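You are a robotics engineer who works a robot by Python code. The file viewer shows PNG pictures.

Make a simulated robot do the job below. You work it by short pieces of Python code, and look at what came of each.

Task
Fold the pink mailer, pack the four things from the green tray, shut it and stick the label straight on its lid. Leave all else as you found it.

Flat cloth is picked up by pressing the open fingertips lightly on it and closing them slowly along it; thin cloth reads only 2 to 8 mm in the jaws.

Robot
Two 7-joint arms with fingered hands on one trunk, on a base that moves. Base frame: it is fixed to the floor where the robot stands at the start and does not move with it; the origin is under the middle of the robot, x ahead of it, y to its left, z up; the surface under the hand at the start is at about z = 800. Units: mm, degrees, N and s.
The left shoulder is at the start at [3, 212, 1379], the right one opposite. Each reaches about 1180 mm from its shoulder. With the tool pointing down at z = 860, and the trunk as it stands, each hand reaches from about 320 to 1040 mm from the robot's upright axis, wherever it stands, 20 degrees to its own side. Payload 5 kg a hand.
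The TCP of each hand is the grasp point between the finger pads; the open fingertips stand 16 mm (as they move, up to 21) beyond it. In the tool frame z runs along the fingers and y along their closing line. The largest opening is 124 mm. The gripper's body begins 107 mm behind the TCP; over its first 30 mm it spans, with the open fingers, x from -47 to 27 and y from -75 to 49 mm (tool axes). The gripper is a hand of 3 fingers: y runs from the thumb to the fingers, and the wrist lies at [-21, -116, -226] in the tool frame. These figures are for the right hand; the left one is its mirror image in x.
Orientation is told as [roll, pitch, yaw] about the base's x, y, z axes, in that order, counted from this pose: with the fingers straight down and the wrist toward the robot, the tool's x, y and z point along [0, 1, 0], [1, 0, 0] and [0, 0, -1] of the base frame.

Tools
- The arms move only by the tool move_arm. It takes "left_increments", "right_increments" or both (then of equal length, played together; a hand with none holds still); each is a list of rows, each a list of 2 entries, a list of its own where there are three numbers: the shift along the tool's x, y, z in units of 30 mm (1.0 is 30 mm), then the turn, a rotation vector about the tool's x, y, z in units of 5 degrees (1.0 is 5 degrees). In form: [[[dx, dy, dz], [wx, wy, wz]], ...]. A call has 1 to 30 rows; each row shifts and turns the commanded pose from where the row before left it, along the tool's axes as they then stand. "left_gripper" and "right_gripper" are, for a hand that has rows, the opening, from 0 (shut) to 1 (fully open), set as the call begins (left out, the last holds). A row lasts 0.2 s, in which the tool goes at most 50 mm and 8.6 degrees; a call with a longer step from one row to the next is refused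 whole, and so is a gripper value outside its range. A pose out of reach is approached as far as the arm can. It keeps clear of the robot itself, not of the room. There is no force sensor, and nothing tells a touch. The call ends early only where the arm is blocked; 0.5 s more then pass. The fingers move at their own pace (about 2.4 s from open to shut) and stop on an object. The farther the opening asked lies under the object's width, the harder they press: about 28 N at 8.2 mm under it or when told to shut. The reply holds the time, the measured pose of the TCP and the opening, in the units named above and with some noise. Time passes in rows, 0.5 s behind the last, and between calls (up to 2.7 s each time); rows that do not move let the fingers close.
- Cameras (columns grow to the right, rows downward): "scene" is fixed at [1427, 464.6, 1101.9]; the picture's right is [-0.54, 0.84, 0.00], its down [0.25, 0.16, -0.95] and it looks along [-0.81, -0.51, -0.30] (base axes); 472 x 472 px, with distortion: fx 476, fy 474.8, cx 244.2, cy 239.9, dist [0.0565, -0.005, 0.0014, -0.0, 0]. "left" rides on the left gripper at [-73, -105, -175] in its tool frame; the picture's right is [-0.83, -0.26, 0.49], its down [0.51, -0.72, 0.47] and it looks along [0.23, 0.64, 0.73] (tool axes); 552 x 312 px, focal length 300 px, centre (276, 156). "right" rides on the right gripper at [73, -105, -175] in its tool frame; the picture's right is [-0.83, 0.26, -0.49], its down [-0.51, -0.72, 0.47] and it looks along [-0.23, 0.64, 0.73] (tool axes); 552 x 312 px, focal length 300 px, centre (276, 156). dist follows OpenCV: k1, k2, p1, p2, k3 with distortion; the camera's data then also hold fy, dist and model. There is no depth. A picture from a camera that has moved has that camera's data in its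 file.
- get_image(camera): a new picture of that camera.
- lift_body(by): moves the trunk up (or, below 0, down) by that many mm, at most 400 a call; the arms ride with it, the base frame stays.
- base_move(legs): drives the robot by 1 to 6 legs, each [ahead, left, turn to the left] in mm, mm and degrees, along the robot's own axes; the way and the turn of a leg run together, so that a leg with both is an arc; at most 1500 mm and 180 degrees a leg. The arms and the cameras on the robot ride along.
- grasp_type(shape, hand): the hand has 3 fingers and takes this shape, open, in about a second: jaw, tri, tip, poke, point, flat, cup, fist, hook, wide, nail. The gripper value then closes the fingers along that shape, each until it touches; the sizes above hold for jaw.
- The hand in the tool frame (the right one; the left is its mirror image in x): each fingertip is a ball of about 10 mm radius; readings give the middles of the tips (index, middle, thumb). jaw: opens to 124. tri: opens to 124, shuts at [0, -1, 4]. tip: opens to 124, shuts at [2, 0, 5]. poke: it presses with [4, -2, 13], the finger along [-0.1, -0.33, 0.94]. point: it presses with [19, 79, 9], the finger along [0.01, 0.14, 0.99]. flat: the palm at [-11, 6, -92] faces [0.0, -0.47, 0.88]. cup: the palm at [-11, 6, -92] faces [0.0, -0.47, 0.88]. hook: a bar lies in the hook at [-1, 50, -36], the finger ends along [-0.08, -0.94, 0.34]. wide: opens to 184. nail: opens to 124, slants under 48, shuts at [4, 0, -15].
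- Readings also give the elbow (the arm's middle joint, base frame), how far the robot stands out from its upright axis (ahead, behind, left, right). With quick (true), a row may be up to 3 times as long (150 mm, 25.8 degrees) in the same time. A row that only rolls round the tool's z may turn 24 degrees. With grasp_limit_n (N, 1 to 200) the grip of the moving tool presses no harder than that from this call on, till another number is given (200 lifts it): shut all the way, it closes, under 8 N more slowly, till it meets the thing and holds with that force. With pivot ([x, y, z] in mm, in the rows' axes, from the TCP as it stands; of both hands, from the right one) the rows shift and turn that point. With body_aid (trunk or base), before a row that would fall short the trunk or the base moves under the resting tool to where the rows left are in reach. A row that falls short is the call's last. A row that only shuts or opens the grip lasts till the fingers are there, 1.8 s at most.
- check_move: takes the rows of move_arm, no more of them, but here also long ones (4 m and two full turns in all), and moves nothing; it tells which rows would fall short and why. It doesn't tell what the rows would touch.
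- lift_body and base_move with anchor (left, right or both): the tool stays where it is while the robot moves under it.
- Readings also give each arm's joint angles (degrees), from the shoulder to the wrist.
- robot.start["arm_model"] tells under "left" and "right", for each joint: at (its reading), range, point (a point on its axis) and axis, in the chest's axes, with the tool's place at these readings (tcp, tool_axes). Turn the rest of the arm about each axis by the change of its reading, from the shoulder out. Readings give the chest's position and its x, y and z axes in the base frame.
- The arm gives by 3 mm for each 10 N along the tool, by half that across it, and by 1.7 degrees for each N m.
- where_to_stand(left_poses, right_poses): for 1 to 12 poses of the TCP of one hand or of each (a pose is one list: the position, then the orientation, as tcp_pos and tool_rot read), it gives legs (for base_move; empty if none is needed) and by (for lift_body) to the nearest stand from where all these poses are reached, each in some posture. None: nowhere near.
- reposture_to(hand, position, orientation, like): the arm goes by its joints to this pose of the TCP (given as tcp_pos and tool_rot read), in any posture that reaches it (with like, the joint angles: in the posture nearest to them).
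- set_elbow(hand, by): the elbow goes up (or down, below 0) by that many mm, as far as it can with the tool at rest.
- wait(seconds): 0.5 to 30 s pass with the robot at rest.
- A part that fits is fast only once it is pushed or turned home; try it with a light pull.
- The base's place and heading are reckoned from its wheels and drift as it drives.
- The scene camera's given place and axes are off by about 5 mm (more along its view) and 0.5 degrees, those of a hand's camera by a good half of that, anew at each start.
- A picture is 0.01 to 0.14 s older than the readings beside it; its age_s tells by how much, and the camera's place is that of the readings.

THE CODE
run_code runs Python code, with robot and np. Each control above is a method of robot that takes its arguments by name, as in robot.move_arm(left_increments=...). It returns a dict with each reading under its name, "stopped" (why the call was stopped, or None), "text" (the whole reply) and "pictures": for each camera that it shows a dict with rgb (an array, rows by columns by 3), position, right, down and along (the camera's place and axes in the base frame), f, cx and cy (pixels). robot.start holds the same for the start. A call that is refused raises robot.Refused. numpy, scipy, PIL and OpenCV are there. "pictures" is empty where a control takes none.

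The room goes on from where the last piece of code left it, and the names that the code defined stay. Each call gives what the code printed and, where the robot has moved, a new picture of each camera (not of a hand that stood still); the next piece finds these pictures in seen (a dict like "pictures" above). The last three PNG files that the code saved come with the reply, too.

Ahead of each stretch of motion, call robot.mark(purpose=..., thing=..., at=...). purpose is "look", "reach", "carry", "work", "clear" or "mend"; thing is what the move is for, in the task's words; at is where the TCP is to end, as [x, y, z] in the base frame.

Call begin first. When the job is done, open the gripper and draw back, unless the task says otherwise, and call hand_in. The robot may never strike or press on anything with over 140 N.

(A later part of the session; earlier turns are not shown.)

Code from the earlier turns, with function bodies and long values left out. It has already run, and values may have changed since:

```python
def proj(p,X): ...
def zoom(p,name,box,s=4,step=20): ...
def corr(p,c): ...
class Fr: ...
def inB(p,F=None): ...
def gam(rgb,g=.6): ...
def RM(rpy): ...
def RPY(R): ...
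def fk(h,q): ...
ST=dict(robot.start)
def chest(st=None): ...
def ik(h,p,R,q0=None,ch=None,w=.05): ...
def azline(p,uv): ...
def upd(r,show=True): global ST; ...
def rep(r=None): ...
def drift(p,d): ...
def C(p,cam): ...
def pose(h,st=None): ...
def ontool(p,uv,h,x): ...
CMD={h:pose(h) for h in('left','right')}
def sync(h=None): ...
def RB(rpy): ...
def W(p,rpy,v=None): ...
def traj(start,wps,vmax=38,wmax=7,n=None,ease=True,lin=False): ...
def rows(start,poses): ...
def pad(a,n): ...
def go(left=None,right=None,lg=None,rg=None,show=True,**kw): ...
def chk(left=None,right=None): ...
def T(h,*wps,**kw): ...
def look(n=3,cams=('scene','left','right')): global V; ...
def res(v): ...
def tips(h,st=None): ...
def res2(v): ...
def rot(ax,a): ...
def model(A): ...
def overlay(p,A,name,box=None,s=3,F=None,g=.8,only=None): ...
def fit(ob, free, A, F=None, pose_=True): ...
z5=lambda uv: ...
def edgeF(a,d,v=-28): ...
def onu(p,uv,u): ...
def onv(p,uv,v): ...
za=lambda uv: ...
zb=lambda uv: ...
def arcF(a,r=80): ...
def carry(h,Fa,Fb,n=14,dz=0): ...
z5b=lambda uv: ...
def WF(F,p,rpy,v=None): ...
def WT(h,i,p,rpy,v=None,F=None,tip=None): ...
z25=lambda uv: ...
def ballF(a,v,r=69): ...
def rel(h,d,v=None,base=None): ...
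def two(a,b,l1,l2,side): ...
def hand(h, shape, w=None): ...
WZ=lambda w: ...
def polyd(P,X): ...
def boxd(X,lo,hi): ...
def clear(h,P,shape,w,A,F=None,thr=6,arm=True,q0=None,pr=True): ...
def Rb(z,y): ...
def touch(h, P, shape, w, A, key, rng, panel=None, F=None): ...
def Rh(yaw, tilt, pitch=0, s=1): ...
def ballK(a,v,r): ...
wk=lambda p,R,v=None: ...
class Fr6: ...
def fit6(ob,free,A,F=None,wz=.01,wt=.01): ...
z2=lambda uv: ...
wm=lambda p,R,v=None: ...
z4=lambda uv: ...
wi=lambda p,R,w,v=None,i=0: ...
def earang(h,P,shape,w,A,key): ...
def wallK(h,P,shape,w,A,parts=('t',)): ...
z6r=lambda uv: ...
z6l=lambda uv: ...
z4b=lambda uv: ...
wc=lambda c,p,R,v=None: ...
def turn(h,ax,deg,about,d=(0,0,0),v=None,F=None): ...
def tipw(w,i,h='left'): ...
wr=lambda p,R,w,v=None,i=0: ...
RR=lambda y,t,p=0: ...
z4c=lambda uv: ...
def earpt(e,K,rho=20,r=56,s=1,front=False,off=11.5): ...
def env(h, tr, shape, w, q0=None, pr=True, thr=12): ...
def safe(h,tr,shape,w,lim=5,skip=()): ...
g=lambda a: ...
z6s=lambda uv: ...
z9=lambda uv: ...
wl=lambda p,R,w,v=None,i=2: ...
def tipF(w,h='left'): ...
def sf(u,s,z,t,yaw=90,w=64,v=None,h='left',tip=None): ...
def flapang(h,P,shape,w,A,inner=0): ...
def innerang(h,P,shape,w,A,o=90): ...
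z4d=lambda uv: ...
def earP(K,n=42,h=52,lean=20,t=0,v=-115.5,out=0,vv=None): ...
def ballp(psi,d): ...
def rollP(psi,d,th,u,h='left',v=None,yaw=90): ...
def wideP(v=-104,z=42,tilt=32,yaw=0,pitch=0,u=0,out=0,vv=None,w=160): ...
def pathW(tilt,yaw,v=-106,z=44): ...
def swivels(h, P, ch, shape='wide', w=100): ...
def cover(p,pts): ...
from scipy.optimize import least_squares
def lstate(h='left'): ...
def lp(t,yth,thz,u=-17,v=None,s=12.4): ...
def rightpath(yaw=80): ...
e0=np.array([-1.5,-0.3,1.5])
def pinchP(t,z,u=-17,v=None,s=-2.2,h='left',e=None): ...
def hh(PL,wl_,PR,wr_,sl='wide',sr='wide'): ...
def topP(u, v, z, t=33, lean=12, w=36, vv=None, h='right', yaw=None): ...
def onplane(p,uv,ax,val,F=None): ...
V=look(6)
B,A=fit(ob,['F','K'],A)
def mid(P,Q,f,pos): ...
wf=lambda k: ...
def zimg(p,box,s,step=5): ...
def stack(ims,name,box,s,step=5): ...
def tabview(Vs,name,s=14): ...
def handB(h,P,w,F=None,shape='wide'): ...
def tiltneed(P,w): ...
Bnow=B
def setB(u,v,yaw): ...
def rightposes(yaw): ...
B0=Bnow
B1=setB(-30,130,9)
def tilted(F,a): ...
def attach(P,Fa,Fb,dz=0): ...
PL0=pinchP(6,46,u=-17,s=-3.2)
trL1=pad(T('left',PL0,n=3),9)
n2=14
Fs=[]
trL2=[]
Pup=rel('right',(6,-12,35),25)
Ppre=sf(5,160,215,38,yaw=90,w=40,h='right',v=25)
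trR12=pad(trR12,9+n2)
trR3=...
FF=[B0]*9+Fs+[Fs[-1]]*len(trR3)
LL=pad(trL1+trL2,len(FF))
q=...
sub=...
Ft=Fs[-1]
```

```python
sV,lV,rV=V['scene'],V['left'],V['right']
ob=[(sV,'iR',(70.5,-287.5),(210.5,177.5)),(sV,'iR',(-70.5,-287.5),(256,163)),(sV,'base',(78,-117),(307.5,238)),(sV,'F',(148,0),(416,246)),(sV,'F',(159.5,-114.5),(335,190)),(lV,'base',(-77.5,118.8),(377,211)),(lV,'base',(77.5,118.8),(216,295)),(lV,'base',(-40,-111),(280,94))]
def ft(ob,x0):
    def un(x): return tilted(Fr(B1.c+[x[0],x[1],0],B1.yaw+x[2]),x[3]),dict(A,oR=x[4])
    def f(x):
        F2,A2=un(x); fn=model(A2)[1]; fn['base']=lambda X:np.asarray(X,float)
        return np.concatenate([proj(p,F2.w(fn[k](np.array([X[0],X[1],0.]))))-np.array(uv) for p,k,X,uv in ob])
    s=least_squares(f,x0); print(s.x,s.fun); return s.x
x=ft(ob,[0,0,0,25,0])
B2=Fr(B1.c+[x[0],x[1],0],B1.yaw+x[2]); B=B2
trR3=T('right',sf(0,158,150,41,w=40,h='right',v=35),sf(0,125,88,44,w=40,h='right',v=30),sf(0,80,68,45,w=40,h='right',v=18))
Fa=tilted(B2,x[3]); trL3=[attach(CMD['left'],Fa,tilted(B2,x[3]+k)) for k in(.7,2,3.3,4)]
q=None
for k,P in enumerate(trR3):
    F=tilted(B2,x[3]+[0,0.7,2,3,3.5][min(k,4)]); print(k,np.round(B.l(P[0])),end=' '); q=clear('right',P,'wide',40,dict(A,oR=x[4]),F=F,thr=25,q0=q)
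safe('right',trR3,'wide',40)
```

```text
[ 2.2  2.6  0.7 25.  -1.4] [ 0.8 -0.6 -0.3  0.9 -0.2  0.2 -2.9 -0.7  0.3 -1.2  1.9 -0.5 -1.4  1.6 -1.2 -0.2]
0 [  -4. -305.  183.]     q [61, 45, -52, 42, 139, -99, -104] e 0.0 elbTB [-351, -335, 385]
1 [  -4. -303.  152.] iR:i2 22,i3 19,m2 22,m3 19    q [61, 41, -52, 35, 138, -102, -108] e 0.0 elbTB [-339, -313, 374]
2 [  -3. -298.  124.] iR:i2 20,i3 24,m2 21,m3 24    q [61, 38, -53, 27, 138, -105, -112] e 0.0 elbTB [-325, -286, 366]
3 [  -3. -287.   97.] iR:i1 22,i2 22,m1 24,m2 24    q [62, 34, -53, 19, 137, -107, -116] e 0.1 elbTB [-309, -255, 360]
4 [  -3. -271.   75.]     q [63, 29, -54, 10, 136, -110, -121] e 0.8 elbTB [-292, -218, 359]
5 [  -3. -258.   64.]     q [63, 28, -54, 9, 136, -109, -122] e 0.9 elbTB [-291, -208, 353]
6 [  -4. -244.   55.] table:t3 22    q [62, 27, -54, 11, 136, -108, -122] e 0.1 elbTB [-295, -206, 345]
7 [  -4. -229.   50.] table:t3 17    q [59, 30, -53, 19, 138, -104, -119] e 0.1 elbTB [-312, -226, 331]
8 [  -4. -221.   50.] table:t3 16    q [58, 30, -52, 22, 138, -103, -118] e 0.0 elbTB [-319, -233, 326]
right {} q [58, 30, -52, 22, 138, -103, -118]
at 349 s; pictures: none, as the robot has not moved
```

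```python
trR3=T('right',sf(-4,156,150,36,yaw=88,w=40,h='right',v=35),sf(-6,122,86,38,yaw=86,w=40,h='right',v=30),sf(-6,80,66,42,yaw=85,w=40,h='right',v=18))
q=None
for k,P in enumerate(trR3):
    F=tilted(B2,x[3]+[0,0.7,2,3,3.5][min(k,4)]); print(k,np.round(B.l(P[0])),end=' '); q=clear('right',P,'wide',40,dict(A,oR=x[4]),F=F,thr=25,q0=q)
safe('right',trR3,'wide',40); chk(trL3,trR3)
print(tiltneed(trR3[-1],40),flapang('right',trR3[-1],'wide',40,A))
```

```text
0 [  -6. -305.  181.]     q [60, 46, -52, 44, 138, -98, -103] e 0.0 elbTB [-357, -342, 385]
1 [  -8. -301.  146.] iR:i2 15,i3 17,m2 16,m3 18    q [59, 45, -52, 43, 137, -96, -106] e 0.0 elbTB [-358, -335, 373]
2 [ -10. -293.  115.] iR:i1 14,i2 13,i3 24,m1 17,m2 15,m3 25    q [57, 43, -52, 41, 137, -95, -108] e 0.0 elbTB [-358, -325, 360]
3 [ -11. -278.   86.] iR:i1 19,i2 19,m1 21,m2 21    q [55, 41, -52, 39, 137, -94, -110] e 0.0 elbTB [-359, -315, 346]
4 [ -11. -262.   68.]     q [54, 40, -52, 39, 138, -92, -111] e 0.0 elbTB [-362, -308, 334]
5 [ -12. -246.   57.]     q [53, 39, -51, 39, 139, -91, -111] e 0.0 elbTB [-364, -301, 325]
6 [ -12. -230.   50.] table:t3 18    q [51, 39, -51, 40, 140, -90, -112] e 0.0 elbTB [-366, -296, 317]
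7 [ -12. -221.   49.] table:t3 17    q [51, 38, -51, 41, 140, -90, -111] e 0.0 elbTB [-368, -295, 313]
right {'card': (29, 'forearm', 3), 'label': (39, 'cam', 7)} q [51, 38, -51, 41, 140, -90, -111]
every row is in reach
left fingertips at the last pose, as now bent (base frame): [[745.0, 429.0, 848.0], [773.0, 430.0, 849.0], [755.0, 448.0, 835.0]]
right fingertips at the last pose, as now bent (base frame): [[780.0, 105.0, 868.0], [803.0, 105.0, 869.0], [787.0, 60.0, 829.0]]
(23, np.str_('i1')) (60, 'i1', 151)
at 349 s; pictures: scene
```

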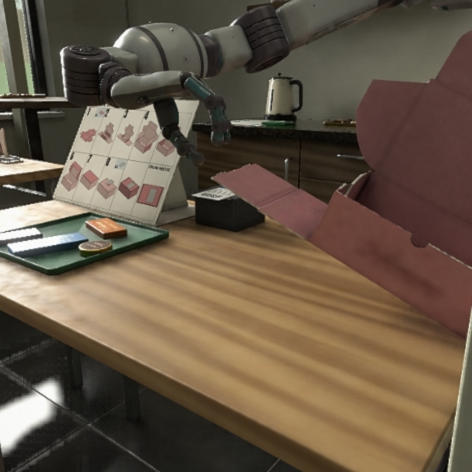

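```python
PLa=CMD['left']
trL3b=pad(trL3,8)+[attach(PLa,Fa,tilted(B2,x[3]+k)) for k in(3,.5,-2,-3)]
robot.mark(purpose='reach',thing='pink mailer: right side flap',at=list(map(float,trR3[-1][0])))
r=go(trL3b,trR3)
look(3)
Fb=tilted(B2,x[3]-3)
overlay(V['scene'],A,'a.png',(152,60,472,360),3.1,F=Fb)
print(np.round(Fb.l(tips('left')),1),np.round(B.l(tips('right')),1))
```

```text
t 352.2 stopped None
left B [-20.4 134.5  43.2] rpy [  0.2 -32.2 -90.2] w 4.4 elb [-399.3  540.7  209.3] err [-4.2 -1.   0.7]
right B [ -11.6 -221.6   49.1] rpy [  0.  -41.7  85.1] w 37.8 elb [-406.4 -368.5  312.8] err [ 0.  -0.1  0.1]
[[-29.2 104.5  42.9]
 [ -4.7 104.5  43.1]
 [-20.6 127.6  40.6]] [[ -17.2 -195.7   65.1]
 [   5.2 -197.6   65.1]
 [ -12.5 -240.9   26.9]]
at 352 s; pictures: scene, right, left, a.png
```

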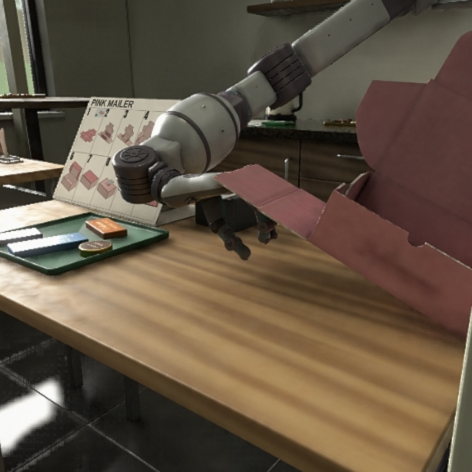

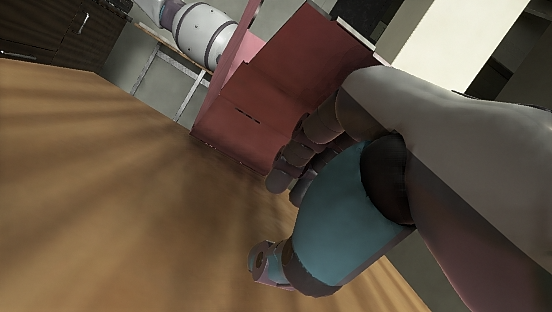

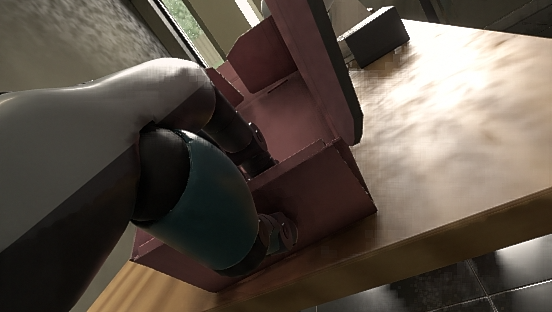

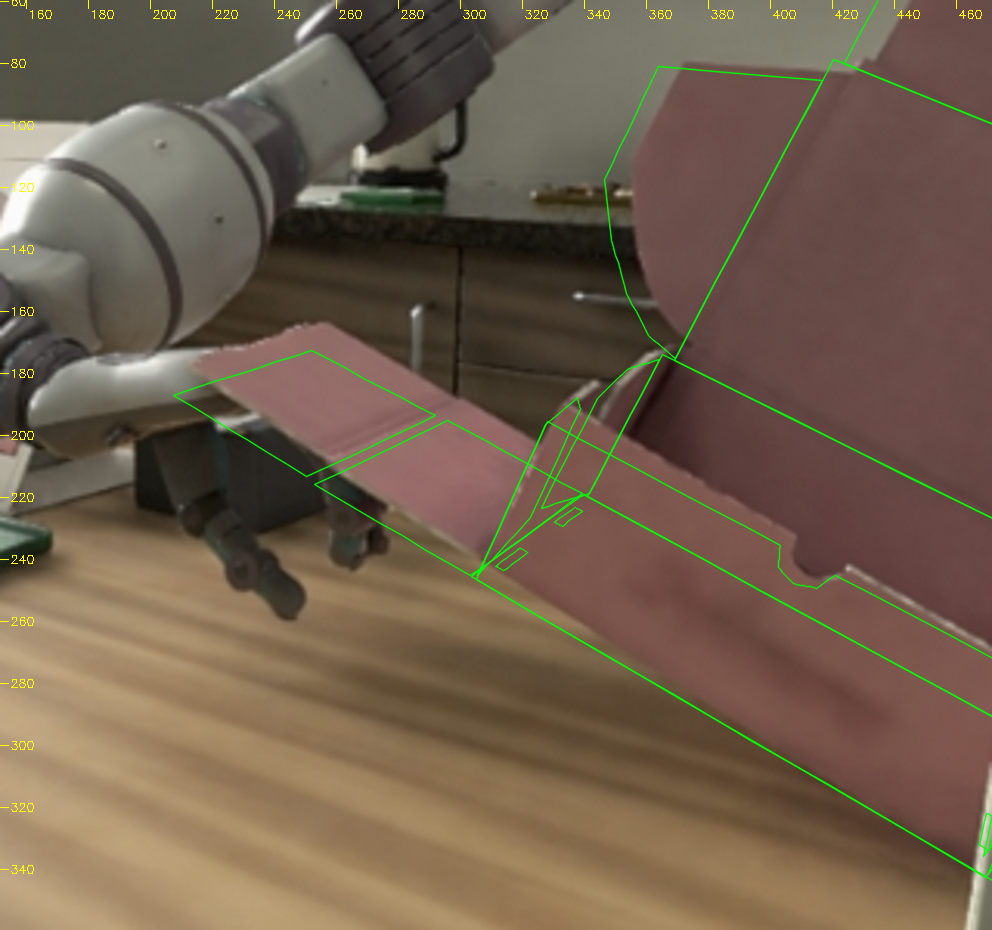

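```python
def floorP(F,z,tb,u=25,v=32,w=85,vv=None):
    return WT('left',0,(u,v,z),RM([0,-tb,-90]),vv,F=F,tip=tipF(w,'left'))
F24=tilted(B2,24)
trA=T('left',floorP(F24,17,-7),n=10)
angs=[24,21,17,13,9,5,2,0,0]; zs=[12,9,8.5,8,8,8,7.5,6,3]
trB=[floorP(tilted(B2,a),z,-7+2*(24-a)/24)[:2] for a,z in zip(angs,zs)]
q=None
for k,P in enumerate(trA+trB):
    F=F24 if k<10 else tilted(B2,angs[k-10]); w=min(85,6+(k+.3)*10)
    print(k,np.round(F.l(P[0]+P[1]@tipw(w,2,'left'))),end=' '); q=clear('left',P,'wide',w,A,F=F,thr=9,q0=q)
safe('left',trA+trB,'wide',lambda k:min(85,6+(k+.3)*10)); chk(trA+trB)
```

```text
0 [-14. 130.  40.] eLF:m3 8 | eLR:i3 8,t2 7,t3 -3 | oL:i3 7,m3 7,t2 8,t3 -1 | iL:i3 0,m3 1,t3 5    q [36, 27, -36, 76, 104, -64, -80] e 0.0 elbTB [-503, 595, 213]
1 [-10. 131.  38.] eLR:t2 7,t3 -1 | oL:t2 8,t3 0 | iL:t3 7    q [37, 27, -37, 76, 103, -64, -79] e 0.0 elbTB [-496, 594, 217]
2 [ -6. 133.  37.] eLF:t3 8 | eLR:t2 7,t3 1 | oL:t2 8,t3 2 | iL:t3 8    q [38, 27, -38, 76, 101, -64, -77] e 0.0 elbTB [-489, 592, 220]
3 [ -1. 134.  35.] eLF:t3 7 | eLR:t2 9,t3 4 | oL:t2 8,t3 3    q [39, 27, -39, 76, 99, -63, -76] e 0.0 elbTB [-482, 590, 224]
4 [  3. 135.  34.] eLF:t3 7 | eLR:t3 7 | oL:t2 7,t3 5    q [40, 26, -40, 76, 98, -63, -74] e 0.0 elbTB [-475, 588, 227]
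5 [  7. 137.  33.] eLF:t2 8,t3 7 | oL:t2 7,t3 6    q [41, 26, -41, 75, 96, -63, -73] e 0.0 elbTB [-468, 586, 231]
6 [ 11. 138.  33.] eLF:t2 8,t3 9 | oL:t2 7,t3 8    q [43, 26, -42, 75, 94, -63, -71] e 0.0 elbTB [-461, 583, 234]
7 [ 15. 140.  32.] eLF:t2 7,t3 9 | oL:t2 6,t3 7    q [44, 25, -43, 75, 93, -63, -70] e 0.0 elbTB [-454, 580, 238]
8 [ 19. 139.  32.] base:i3 8,m3 8 | eLF:t2 5,t3 7 | oL:t2 4,t3 5    q [45, 25, -44, 74, 91, -63, -68] e 0.0 elbTB [-447, 576, 242]
9 [ 22. 137.  32.] base:i3 6,m3 6 | eLF:t2 3,t3 4 | oL:t2 2,t3 3 | iL:t2 8    q [45, 24, -45, 74, 90, -63, -68] e 0.0 elbTB [-443, 575, 244]
10 [ 22. 137.  27.] base:i3 1,m3 1 | eLF:t2 3,t3 4 | oL:t2 2,t3 3 | iL:t2 8 | table:t3 6    q [45, 24, -45, 73, 90, -63, -68] e 0.0 elbTB [-443, 572, 243]
11 [ 22. 137.  23.] base:i3 -2,m3 -2 | eLF:t2 3,t3 5 | oL:t2 2,t3 3 | iL:t2 9 | table:t3 5    q [46, 24, -47, 73, 88, -63, -66] e 0.0 elbTB [-437, 570, 246]
12 [ 21. 137.  22.] base:i3 -2,m3 -2 | eLF:t2 4,t3 5 | oL:t2 2,t3 3 | iL:t2 9 | table:t3 5    q [47, 23, -49, 74, 85, -63, -62] e 0.0 elbTB [-429, 568, 252]
13 [ 22. 137.  21.] base:i3 -3,m3 -3 | eLF:t2 4,t3 5 | oL:t2 2,t3 4 | iL:t2 9 | table:t3 6    q [49, 23, -51, 74, 81, -64, -59] e 0.0 elbTB [-421, 564, 258]
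14 [ 22. 137.  21.] base:i3 -3,m3 -3 | eLF:t2 4,t3 5 | oL:t2 3,t3 4 | table:t3 7    q [50, 23, -53, 74, 78, -65, -56] e 0.0 elbTB [-412, 560, 263]
15 [ 21. 137.  20.] base:i3 -3,m3 -3 | eLF:t2 4,t3 5 | oL:t2 3,t3 4 | table:i3 9,m3 9,t3 7    q [51, 22, -54, 74, 75, -66, -53] e 0.0 elbTB [-404, 555, 269]
16 [ 22. 137.  19.] base:i3 -3,m3 -3 | eLF:t2 4,t3 6 | oL:t2 3,t3 4 | table:i3 4,m3 4,t3 8    q [52, 21, -56, 73, 73, -67, -51] e 0.0 elbTB [-398, 551, 273]
17 [ 21. 137.  17.] base:i3 -5,m3 -5 | eLF:t2 5,t3 6 | oL:t2 3,t3 4 | table:i3 -1,m3 -1,t3 6    q [53, 21, -57, 73, 72, -68, -50] e 0.0 elbTB [-394, 547, 275]
18 [ 21. 137.  14.] base:i3 -8,m3 -8 | eLF:t2 5,t3 6 | oL:t1 9,t2 3,t3 4 | table:i3 -4,m3 -4,t3 3    q [53, 21, -57, 73, 72, -68, -51] e 0.0 elbTB [-394, 546, 274]
left {} q [53, 21, -57, 73, 72, -68, -51]
every row is in reach
left fingertips at the last pose, as now bent (base frame): [[790.0, 375.0, 810.0], [815.0, 376.0, 809.0], [797.0, 399.0, 813.0]]
at 352 s; pictures: scene
```

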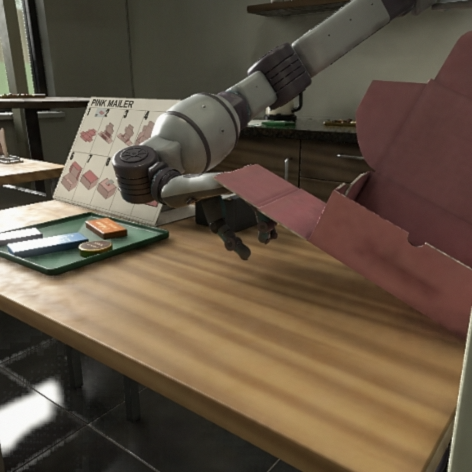

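```python
trA=[CMD['left']]*2+T('left',floorP(F24,18,-7,v=28,w=94),n=10)
trB=[floorP(tilted(B2,a),z,-7+2*(24-a)/24,v=28,w=94)[:2] for a,z in zip(angs,zs)]
robot.mark(purpose='work',thing='pink mailer: right side wall up',at=list(map(float,trB[-1][0])))
r=go(trA+trB,None,lg=94/184)
look(3)
overlay(V['scene'],dict(A,oR=55,iR=15),'a.png',(152,60,472,360),3.1)
overlay(V['left'],dict(A,oR=55,iR=15),'b.png',None,2)
print(np.round(B.l(tips('left')),1),np.round(B.l(tips('right')),1))
```

```text
t 358.8 stopped None
left B [19.5 83.5 18.5] rpy [  0.4   3.6 -89.4] w 93.8 elb [-293.7  474.9  273.8] err [-2.  -0.5  7.3]
right B [ -11.8 -220.6   49.8] rpy [  0.1 -41.9  84.9] w 38.7 elb [-408.2 -364.4  311.7] err [-0.2  0.9  0.8]
[[ 10.8  27.9   9.6]
 [ 36.3  28.2  11.3]
 [ 18.7 142.5  17.9]] [[ -17.4 -194.7   65.9]
 [   5.1 -196.7   65.8]
 [ -13.5 -241.2   26. ]]
at 359 s; pictures: scene, left, a.png, b.png
```

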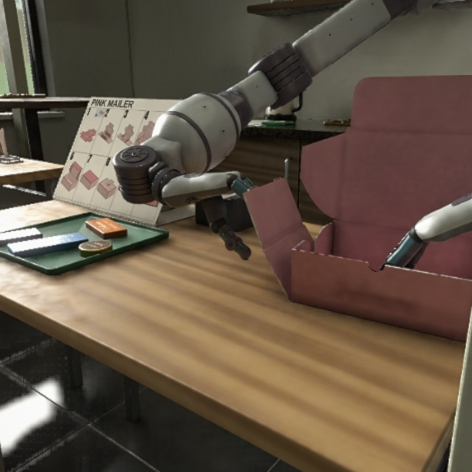

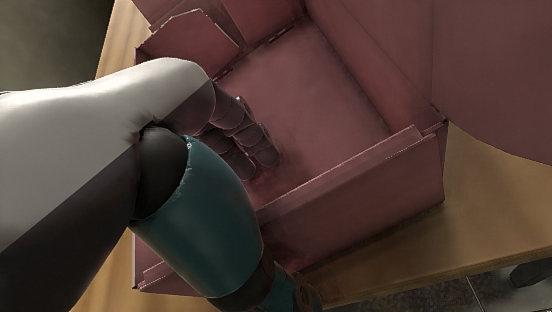

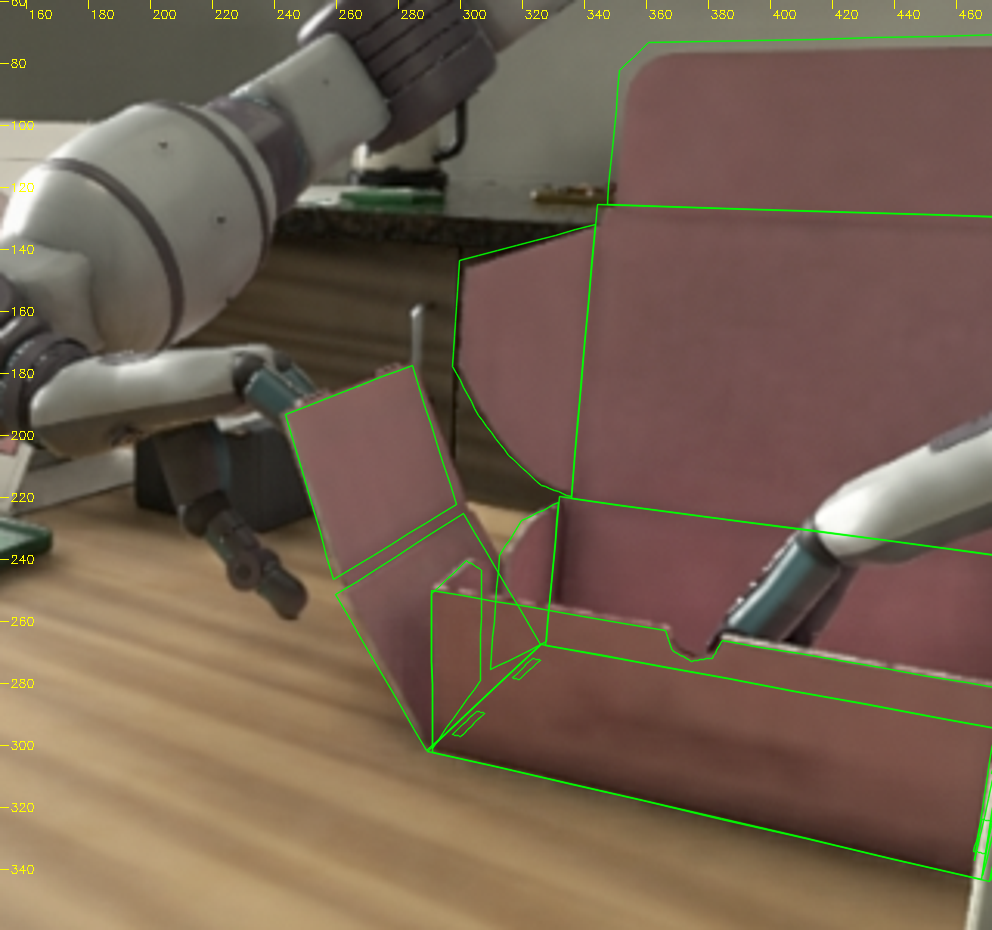

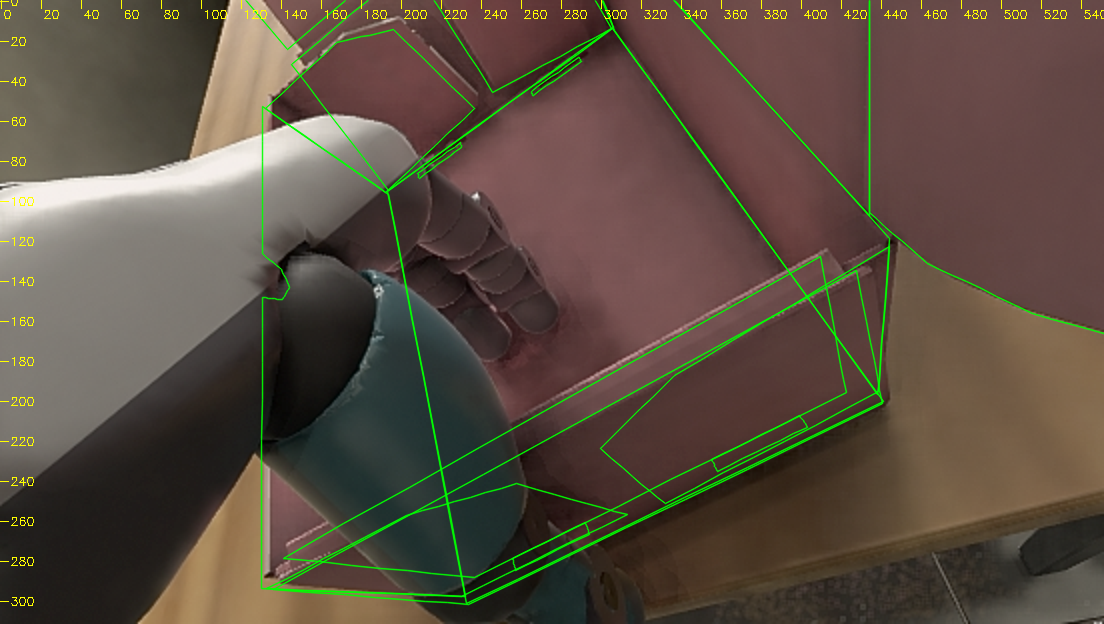

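```python
wps=[sf(-6,70,116,48,yaw=86,w=64,h='right',v=22),sf(-6,12,138,53,yaw=88,w=64,h='right',v=22),sf(-6,-20,135,55,w=64,h='right',v=16),sf(-8,-43,120,52,w=64,h='right',v=14),sf(-10,-50,90,36,w=64,h='right',v=14)]
trR4=T('right',*wps)
PLm=pose('left'); q=None
for k,P in enumerate(trR4):
    w=min(64,40+k*10); tp=B.l(P[0]+P[1]@tipF(w,'right')); th=B.l(P[0]+P[1]@tipw(w,2,'right'))
    fa=flapang('right',P,'wide',w,A); ia=innerang('right',P,'wide',w,A) if -tp[1]-117.5<20 else None
    print(k,'tip',np.round([-tp[1]-117.5,tp[2]]),'th',np.round([-th[1]-117.5,th[2]]),fa,ia,hh(PLm,94,P,w)[0],end=' ')
    q=clear('right',P,'wide',w,dict(A,oR=90,iR=(ia[0] if ia else 0)),thr=-99,q0=q)
safe('right',trR4,'wide',64); chk(None,trR4)
print([ (a,round(float((polyd(model(dict(A,oR=90,iR=a))[0]['iR'],handB('left',PLm,94)[1])-handB('left',PLm,94)[2]).min()))) for a in range(60,160,15)])
```

```text
0 tip [80. 80.] th [125.  39.] (61, 'i1', 163) None 186     q [51, 39, -50, 41, 141, -91, -111] e 0.0 elbTB [-369, -297, 315]
1 tip [ 75. 107.] th [125.  56.] (64, 'i2', 174) None 184     q [51, 39, -49, 41, 143, -93, -110] e 0.0 elbTB [-369, -298, 316]
2 tip [ 64. 122.] th [118.  62.] (69, 'i2', 160) None 177     q [51, 38, -48, 42, 145, -93, -109] e 0.0 elbTB [-369, -296, 314]
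3 tip [ 40. 133.] th [95. 68.] (78, 'i3', 138) None 158     q [50, 38, -48, 45, 146, -92, -108] e 0.0 elbTB [-373, -295, 309]
4 tip [ 16. 138.] th [69. 71.] (88, 'i3', 139) None 138     q [49, 37, -47, 47, 147, -91, -107] e 0.0 elbTB [-374, -290, 303]
5 tip [ -1. 138.] th [51. 70.] (90, 'm3', 138) (15, 'i3', 54) 123     q [49, 36, -48, 47, 147, -91, -108] e 0.0 elbTB [-372, -281, 298]
6 tip [-16. 136.] th [35. 68.] (90, 'm2', 167) (31, 'i3', 53) 109     q [49, 35, -48, 47, 147, -91, -108] e 0.0 elbTB [-368, -272, 294]
7 tip [-31. 131.] th [21. 63.] (90, 'm2', 172) (48, 'i3', 53) 94     q [49, 35, -48, 48, 146, -90, -108] e 0.0 elbTB [-369, -269, 292]
8 tip [-42. 122.] th [11. 56.] (90, 'm1', 173) (64, 'i3', 53) 79     q [48, 35, -49, 50, 145, -88, -107] e 0.0 elbTB [-371, -270, 289]
9 tip [-46. 110.] th [14. 50.] (90, 'm1', 167) (77, 'i3', 48) 70     q [49, 36, -51, 54, 141, -84, -106] e 0.0 elbTB [-374, -283, 297]
10 tip [-49.  97.] th [18. 45.] (90, 'm1', 162) (94, 'i3', 45) 62     q [50, 38, -53, 58, 137, -79, -103] e 0.0 elbTB [-375, -295, 306]
11 tip [-50.  90.] th [20. 42.] (90, 'i1', 161) (102, 'i3', 45) 58     q [50, 39, -54, 60, 134, -77, -101] e 0.0 elbTB [-375, -300, 311]
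right {} q [50, 39, -54, 60, 134, -77, -101]
every row is in reach
right fingertips at the last pose, as now bent (base frame): [[768.0, 223.0, 885.0], [791.0, 226.0, 885.0], [779.0, 175.0, 850.0]]
[(60, 67), (75, 48), (90, 33), (105, 30), (120, 41), (135, 57), (150, 77)]
at 359 s; pictures: scene
```

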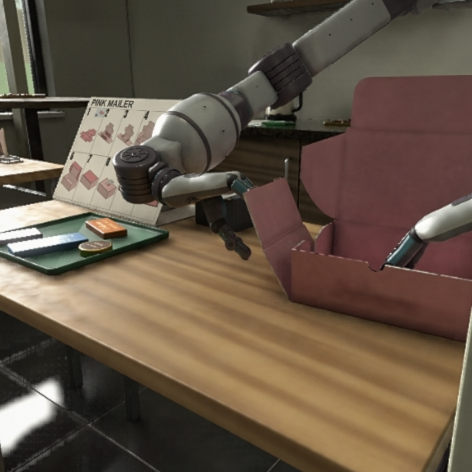

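```python
robot.mark(purpose='work',thing='pink mailer: right side wall up and inner wall over',at=list(map(float,trR4[-1][0])))
r=go(None,trR4[:8],rg=64/184)
lstate('right')
look(3)
overlay(V['scene'],dict(A,oR=90,iR=48),'a.png',(192,100,472,360),3.6)
overlay(V['right'],dict(A,oR=90,iR=48),'b.png',None,2)
```

```text
t 360.9 stopped None
left B [19.6 83.9 19. ] rpy [  0.5   3.4 -89.4] w 95.2 elb [-293.9  476.6  271.3] err [-1.9 -0.1  7.8]
right B [  -9.2 -115.3  100.8] rpy [ -0.2 -54.1  90.1] w 64.6 elb [-405.5 -331.5  279.2] err [ 0.7 -1.1  1.4]
psi 47 d 49 thumb [  -9.8 -137.5   63.8] ball [ -5.8 -87.4 131.2] tips y [41.4, 40.5, -43.0]
at 361 s; pictures: scene, right, a.png, b.png
```

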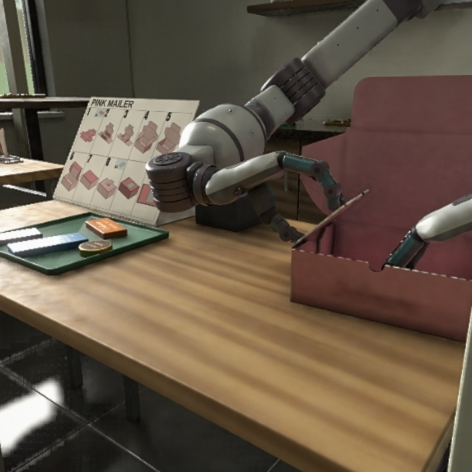

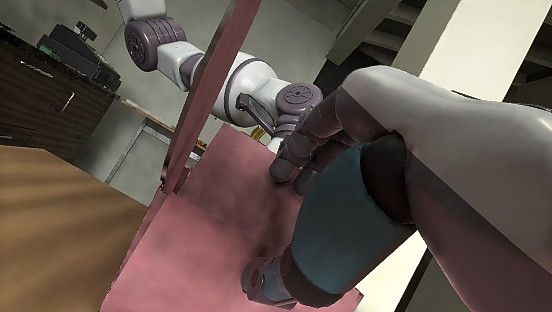

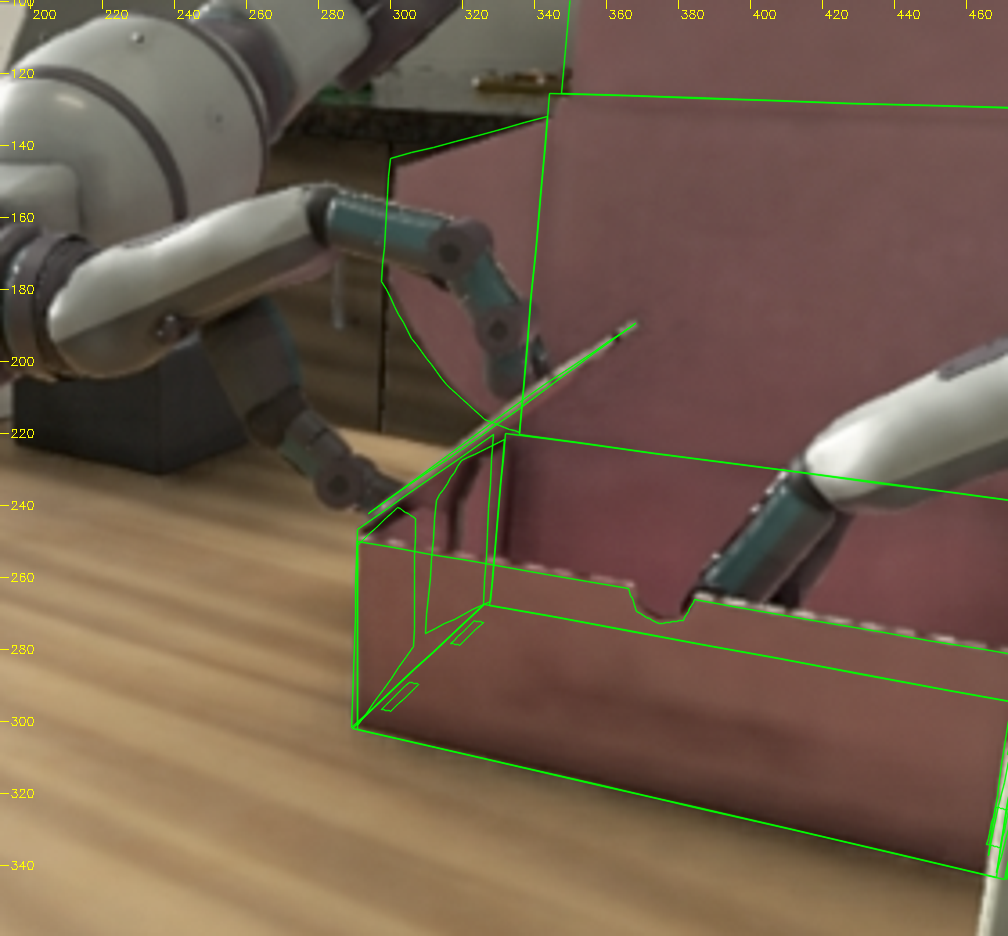

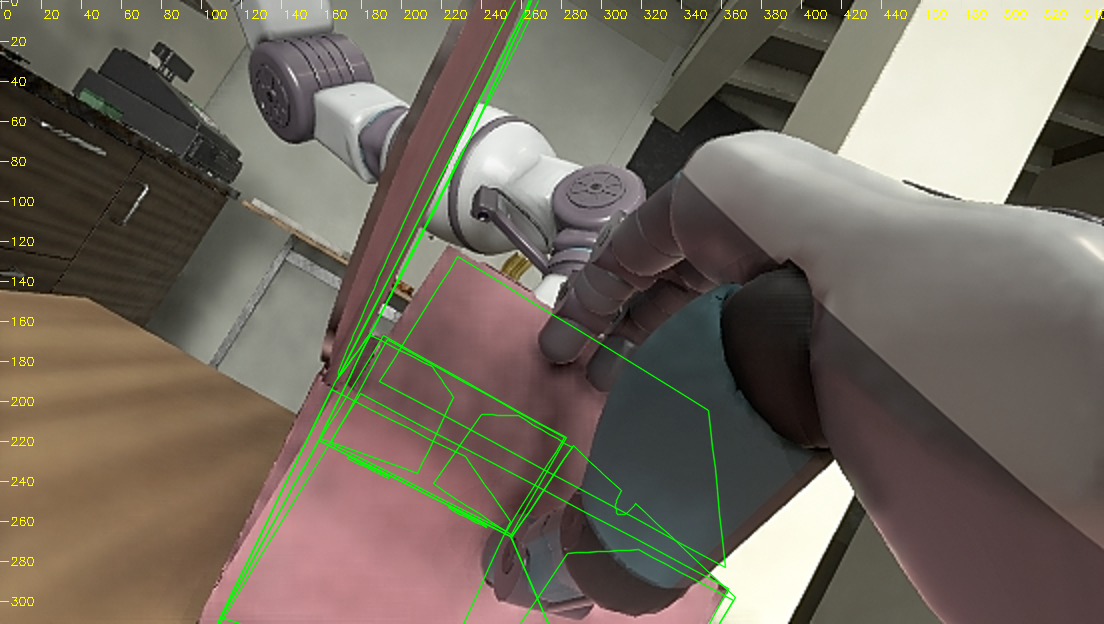

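```python
def rp(t,yth,thz,u=-14,v=None,s=12.4,zt=None):
    return WT('right',2,np.array([u,-(117.5+s),thz]),RM([0,-t,90]),v,tip=[0,yth,WZ(-2*yth-23)-2 if zt is None else zt])
tr=T('right',sf(-8,-43,120,52,w=64,h='right',v=14),sf(-9,-49,100,44,w=64,h='right',v=14),rp(37,-43,39,v=12))
for P in tr: print(np.round(B.l(P[0]+P[1]@tipF(64,'right'))),np.round(B.l(P[0]+P[1]@tipw(64,2,'right'))))
r=go(None,tr)
lstate('right')
r=go(None,T('right',rp(30,-39,38),n=5),rg=0.0,grasp_limit_n=16)
lstate('right')
look(3)
overlay(V['scene'],dict(A,oR=90,iR=lstate('right')[0]),'a.png',(192,100,472,360),3.6)
zoom(gam(V['left']['rgb'],.8),'b.png',(100,0,400,170),3.4)
```

```text
[ -7. -81. 127.] [ -11. -133.   61.]
[ -8. -74. 118.] [ -12. -129.   53.]
[ -9. -70. 103.] [ -12. -131.   44.]
[-10. -64.  92.] [ -13. -131.   40.]
[-10. -61.  88.] [ -14. -130.   39.]
t 362.2 stopped None
left B [19.6 83.4 19.6] rpy [  0.6   3.6 -89.4] w 94.6 elb [-294.  476.  274.] err [-1.9 -0.6  8.4]
right B [-14.2 -96.7  68.2] rpy [ -0.2 -36.7  89.9] w 65.4 elb [-418.2 -358.4  292.9] err [-0.2 -0.3  2.1]
psi 101 d 51 thumb [ -14.3 -129.3   38.8] ball [-10.3 -59.9  88.6] tips y [41.4, 42.0, -43.7]
t 363.9 stopped None
left B [19.5 83.6 19.7] rpy [  0.7   3.6 -89.4] w 95.3 elb [-293.4  476.2  272.6] err [-2.  -0.4  8.5]
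right B [-15.2 -97.8  61. ] rpy [ -0.1 -29.9  90.1] w 57.5 elb [-418.8 -365.5  299.6] err [-1.2 -0.9  2.2]
psi 115 d 50 thumb [ -15.7 -129.6   38.1] ball [-10.8 -61.8  76. ] tips y [38.5, 39.0, -38.9]
psi 115 d 50 thumb [ -15.7 -129.6   38.1] ball [-10.8 -61.8  76. ] tips y [38.5, 39.0, -38.9]
at 364 s; pictures: scene, right, a.png, b.png
```

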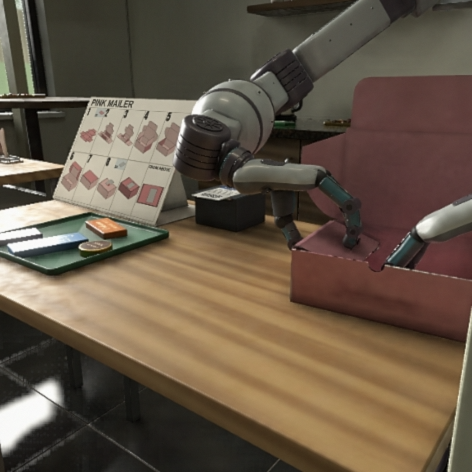

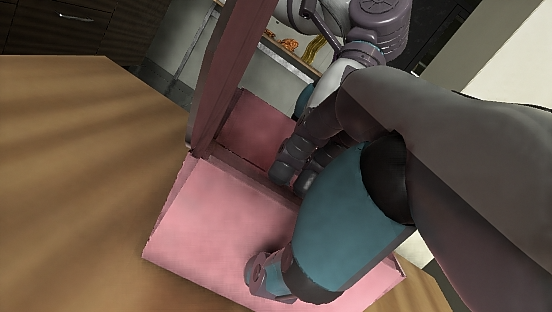

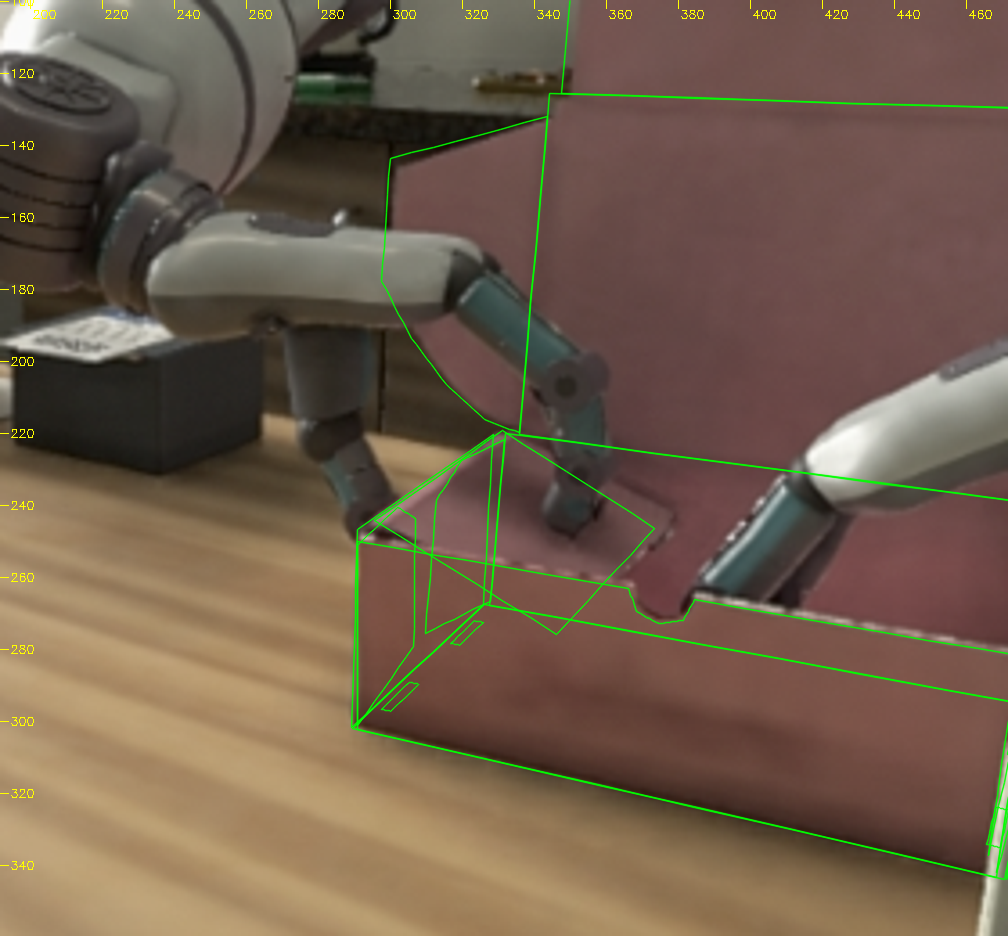

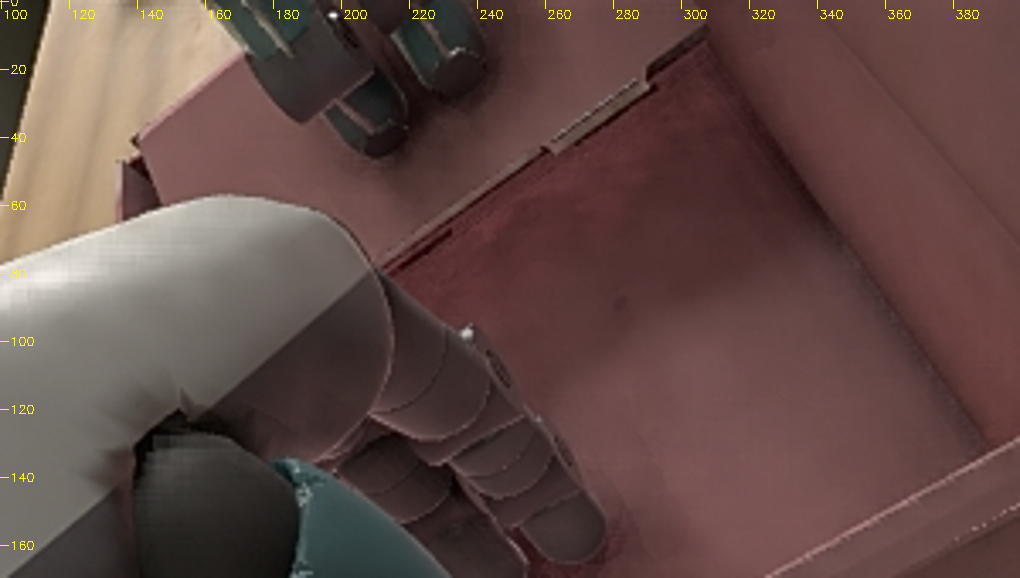

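```python
def tsep(sep): return float(np.interp(sep,[28,46,61,74,84],[8,14,22,30,38]))
prev=(ST['right_fingertips'][2][1],np.mean([t[1] for t in ST['right_fingertips'][:2]]))
dy=[6,-5]
for it in range(4):
    yt=min(-12.5,prev[0]+dy[0]); yf=max(14,prev[1]+dy[1])
    r=go(None,T('right',rp(tsep(yf-yt),yt,37),n=4),show=False)
    cur=(ST['right_fingertips'][2][1],np.mean([t[1] for t in ST['right_fingertips'][:2]]))
    dy=[np.clip((cur[0]-prev[0])*1.2,2,12),np.clip((cur[1]-prev[1])*1.2,-12,-2)]; prev=cur
    err=(pose('right')[0]-CMD['right'][0])@B.R
    print(ST['time'],np.round(err,1),end=' '); ps=lstate('right')
    if ps[0]>172 or abs(err[1])>4 or abs(err[2])>7: break
rep()
look(3)
overlay(V['scene'],dict(A,oR=90,iR=ps[0]),'a.png',(192,100,472,360),3.6)
zoom(gam(V['left']['rgb'],.8),'b.png',(100,0,400,170),3.4)
```

```text
365.2 [-0.4 -0.3  2.6] psi 128 d 47 thumb [ -14.2 -130.7   37.8] ball [-10.7 -67.7  66.1] tips y [34.8, 35.1, -34.1]
366.7 [ 0.  -0.1  0.7] psi 143 d 46 thumb [ -14.1 -131.1   35.8] ball [ -9.8 -74.8  55.8] tips y [29.4, 30.1, -30.0]
368.0 [ 1.2 -0.3  1.9] psi 151 d 46 thumb [ -12.4 -131.8   37.2] ball [ -9.7 -79.   50. ] tips y [26.7, 27.9, -27.0]
369.6 [-0.3 -3.2 -0.6] psi 173 d 40 thumb [ -14.6 -128.6   36.7] ball [-10.6 -94.5  45.4] tips y [15.1, 17.3, -19.0]
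t 369.6 stopped None
left B [20.1 83.1 19.3] rpy [  0.6   3.6 -89.6] w 94.7 elb [-292.6  475.4  275.6] err [-1.4 -0.9  8.1]
right B [ -14.3 -110.9   44.2] rpy [  0.1 -14.8  89.7] w 22.8 elb [-413.2 -382.2  326.2] err [-0.3 -3.2 -0.6]
at 370 s; pictures: scene, right, a.png, b.png
```

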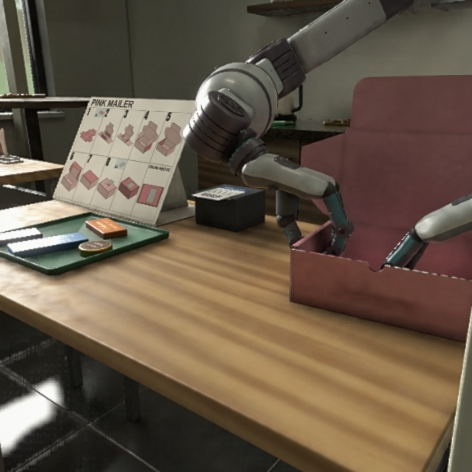

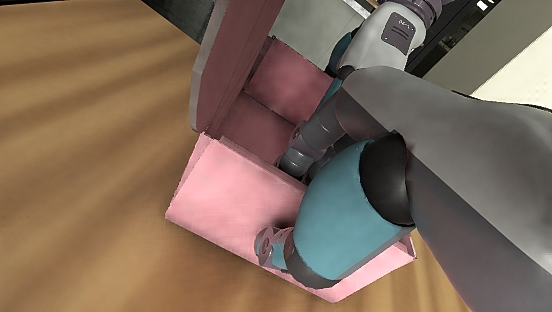

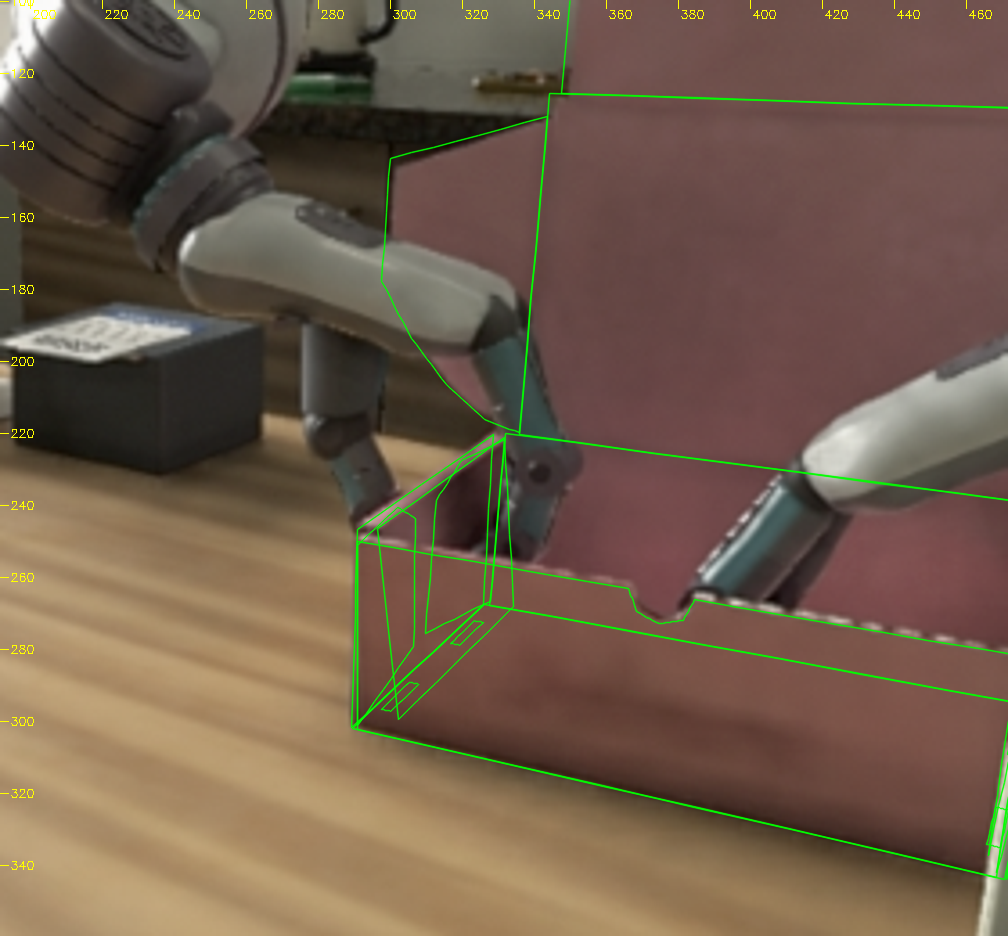

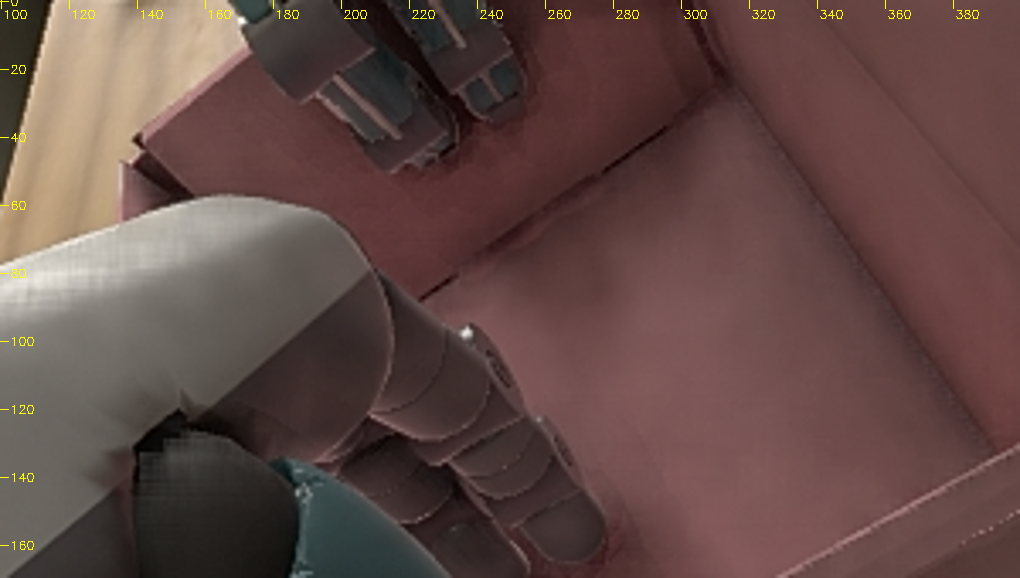

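```python
A.update(oR=90,iR=180)
PR=pinchP(9,35,u=-14,s=-3.2,h='right',e=np.array([0,0,1.]))
print(B.l(CMD['right'][0]),B.l(PR[0]))
trRp=T('right',PR,n=4)
PhL=topP(56,-110,106,t=18,lean=9,w=20,vv=12,h='left')
Pup=floorP(B,92,-2,u=30,v=22,w=94,vv=30)
trL5=T('left',rel('left',(0,0,14),14),Pup,mid(Pup,PhL,.5,(55,-10,140)),topP(62,-98,124,t=18,lean=10,w=20,vv=30,h='left'),PhL)
k0=4
wf=lambda k:94 if k<k0 else max(20,94-(k-k0+.3)*10)
q=None
for k,P in enumerate(trL5):
    print(k,round(wf(k)),np.round(B.l(P[0])),hh(P,wf(k),PR,8)[0],end=' '); q=clear('left',P,'wide',wf(k),A,thr=10,q0=q)
safe('left',trL5,'wide',wf); chk(trL5,trRp)
```

```text
[ -14.  -107.8   44.8] [ -14.  -115.2   37.1]
0 94 [22. 84. 17.] 61 base:i3 -2,m3 -2 | eLF:t2 9,t3 10 | oL:t2 7,t3 8 | table:i3 1,m3 1,t3 10    q [53, 21, -57, 73, 72, -68, -50] e 0.0 elbTB [-394, 547, 278]
1 94 [22. 84. 35.] 58 eLF:t2 9,t3 10 | oL:t2 7,t3 9    q [54, 22, -57, 75, 73, -69, -49] e 0.0 elbTB [-392, 552, 283]
2 94 [23. 82. 65.] 62 oL:t2 8,t3 9    q [55, 22, -56, 77, 74, -70, -48] e 0.0 elbTB [-389, 559, 291]
3 94 [26. 79. 94.] 68 oL:t3 9    q [56, 23, -55, 79, 75, -71, -47] e 0.0 elbTB [-385, 563, 299]
4 91 [ 34.  63. 115.] 65     q [57, 21, -53, 77, 78, -72, -47] e 0.0 elbTB [-377, 553, 302]
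5 81 [ 47.  26. 132.] 48     q [58, 18, -52, 72, 80, -71, -48] e 0.0 elbTB [-359, 525, 307]
6 71 [ 55. -10. 140.] 28 pillar:wrist 21    q [59, 14, -51, 68, 82, -71, -50] e 0.0 elbTB [-347, 496, 309]
7 61 [ 57. -42. 136.] 15 pillar:wrist 17    q [59, 11, -49, 63, 85, -69, -52] e 0.0 elbTB [-342, 469, 305]
8 51 [ 58. -70. 127.] 11 pillar:wrist 18    q [58, 7, -48, 58, 87, -68, -55] e 0.0 elbTB [-340, 443, 301]
9 41 [ 57. -83. 118.] 11 pillar:wrist 21    q [58, 6, -47, 56, 88, -67, -57] e 0.0 elbTB [-340, 430, 297]
10 31 [ 54. -89. 109.] 8     q [57, 5, -47, 55, 88, -66, -58] e 0.0 elbTB [-342, 426, 293]
11 21 [ 52. -90. 104.] 6 iR:m3 10    q [57, 5, -47, 56, 88, -66, -58] e 0.0 elbTB [-344, 426, 290]
left {'pillar': (17, 'wrist', 7)} q [57, 5, -47, 56, 88, -66, -58]
every row is in reach
left fingertips at the last pose, as now bent (base frame): [[840.0, 160.0, 924.0], [863.0, 163.0, 920.0], [834.0, 270.0, 888.0]]
right fingertips at the last pose, as now bent (base frame): [[769.0, 201.0, 840.0], [792.0, 204.0, 840.0], [779.0, 167.0, 834.0]]
at 370 s; pictures: scene
```

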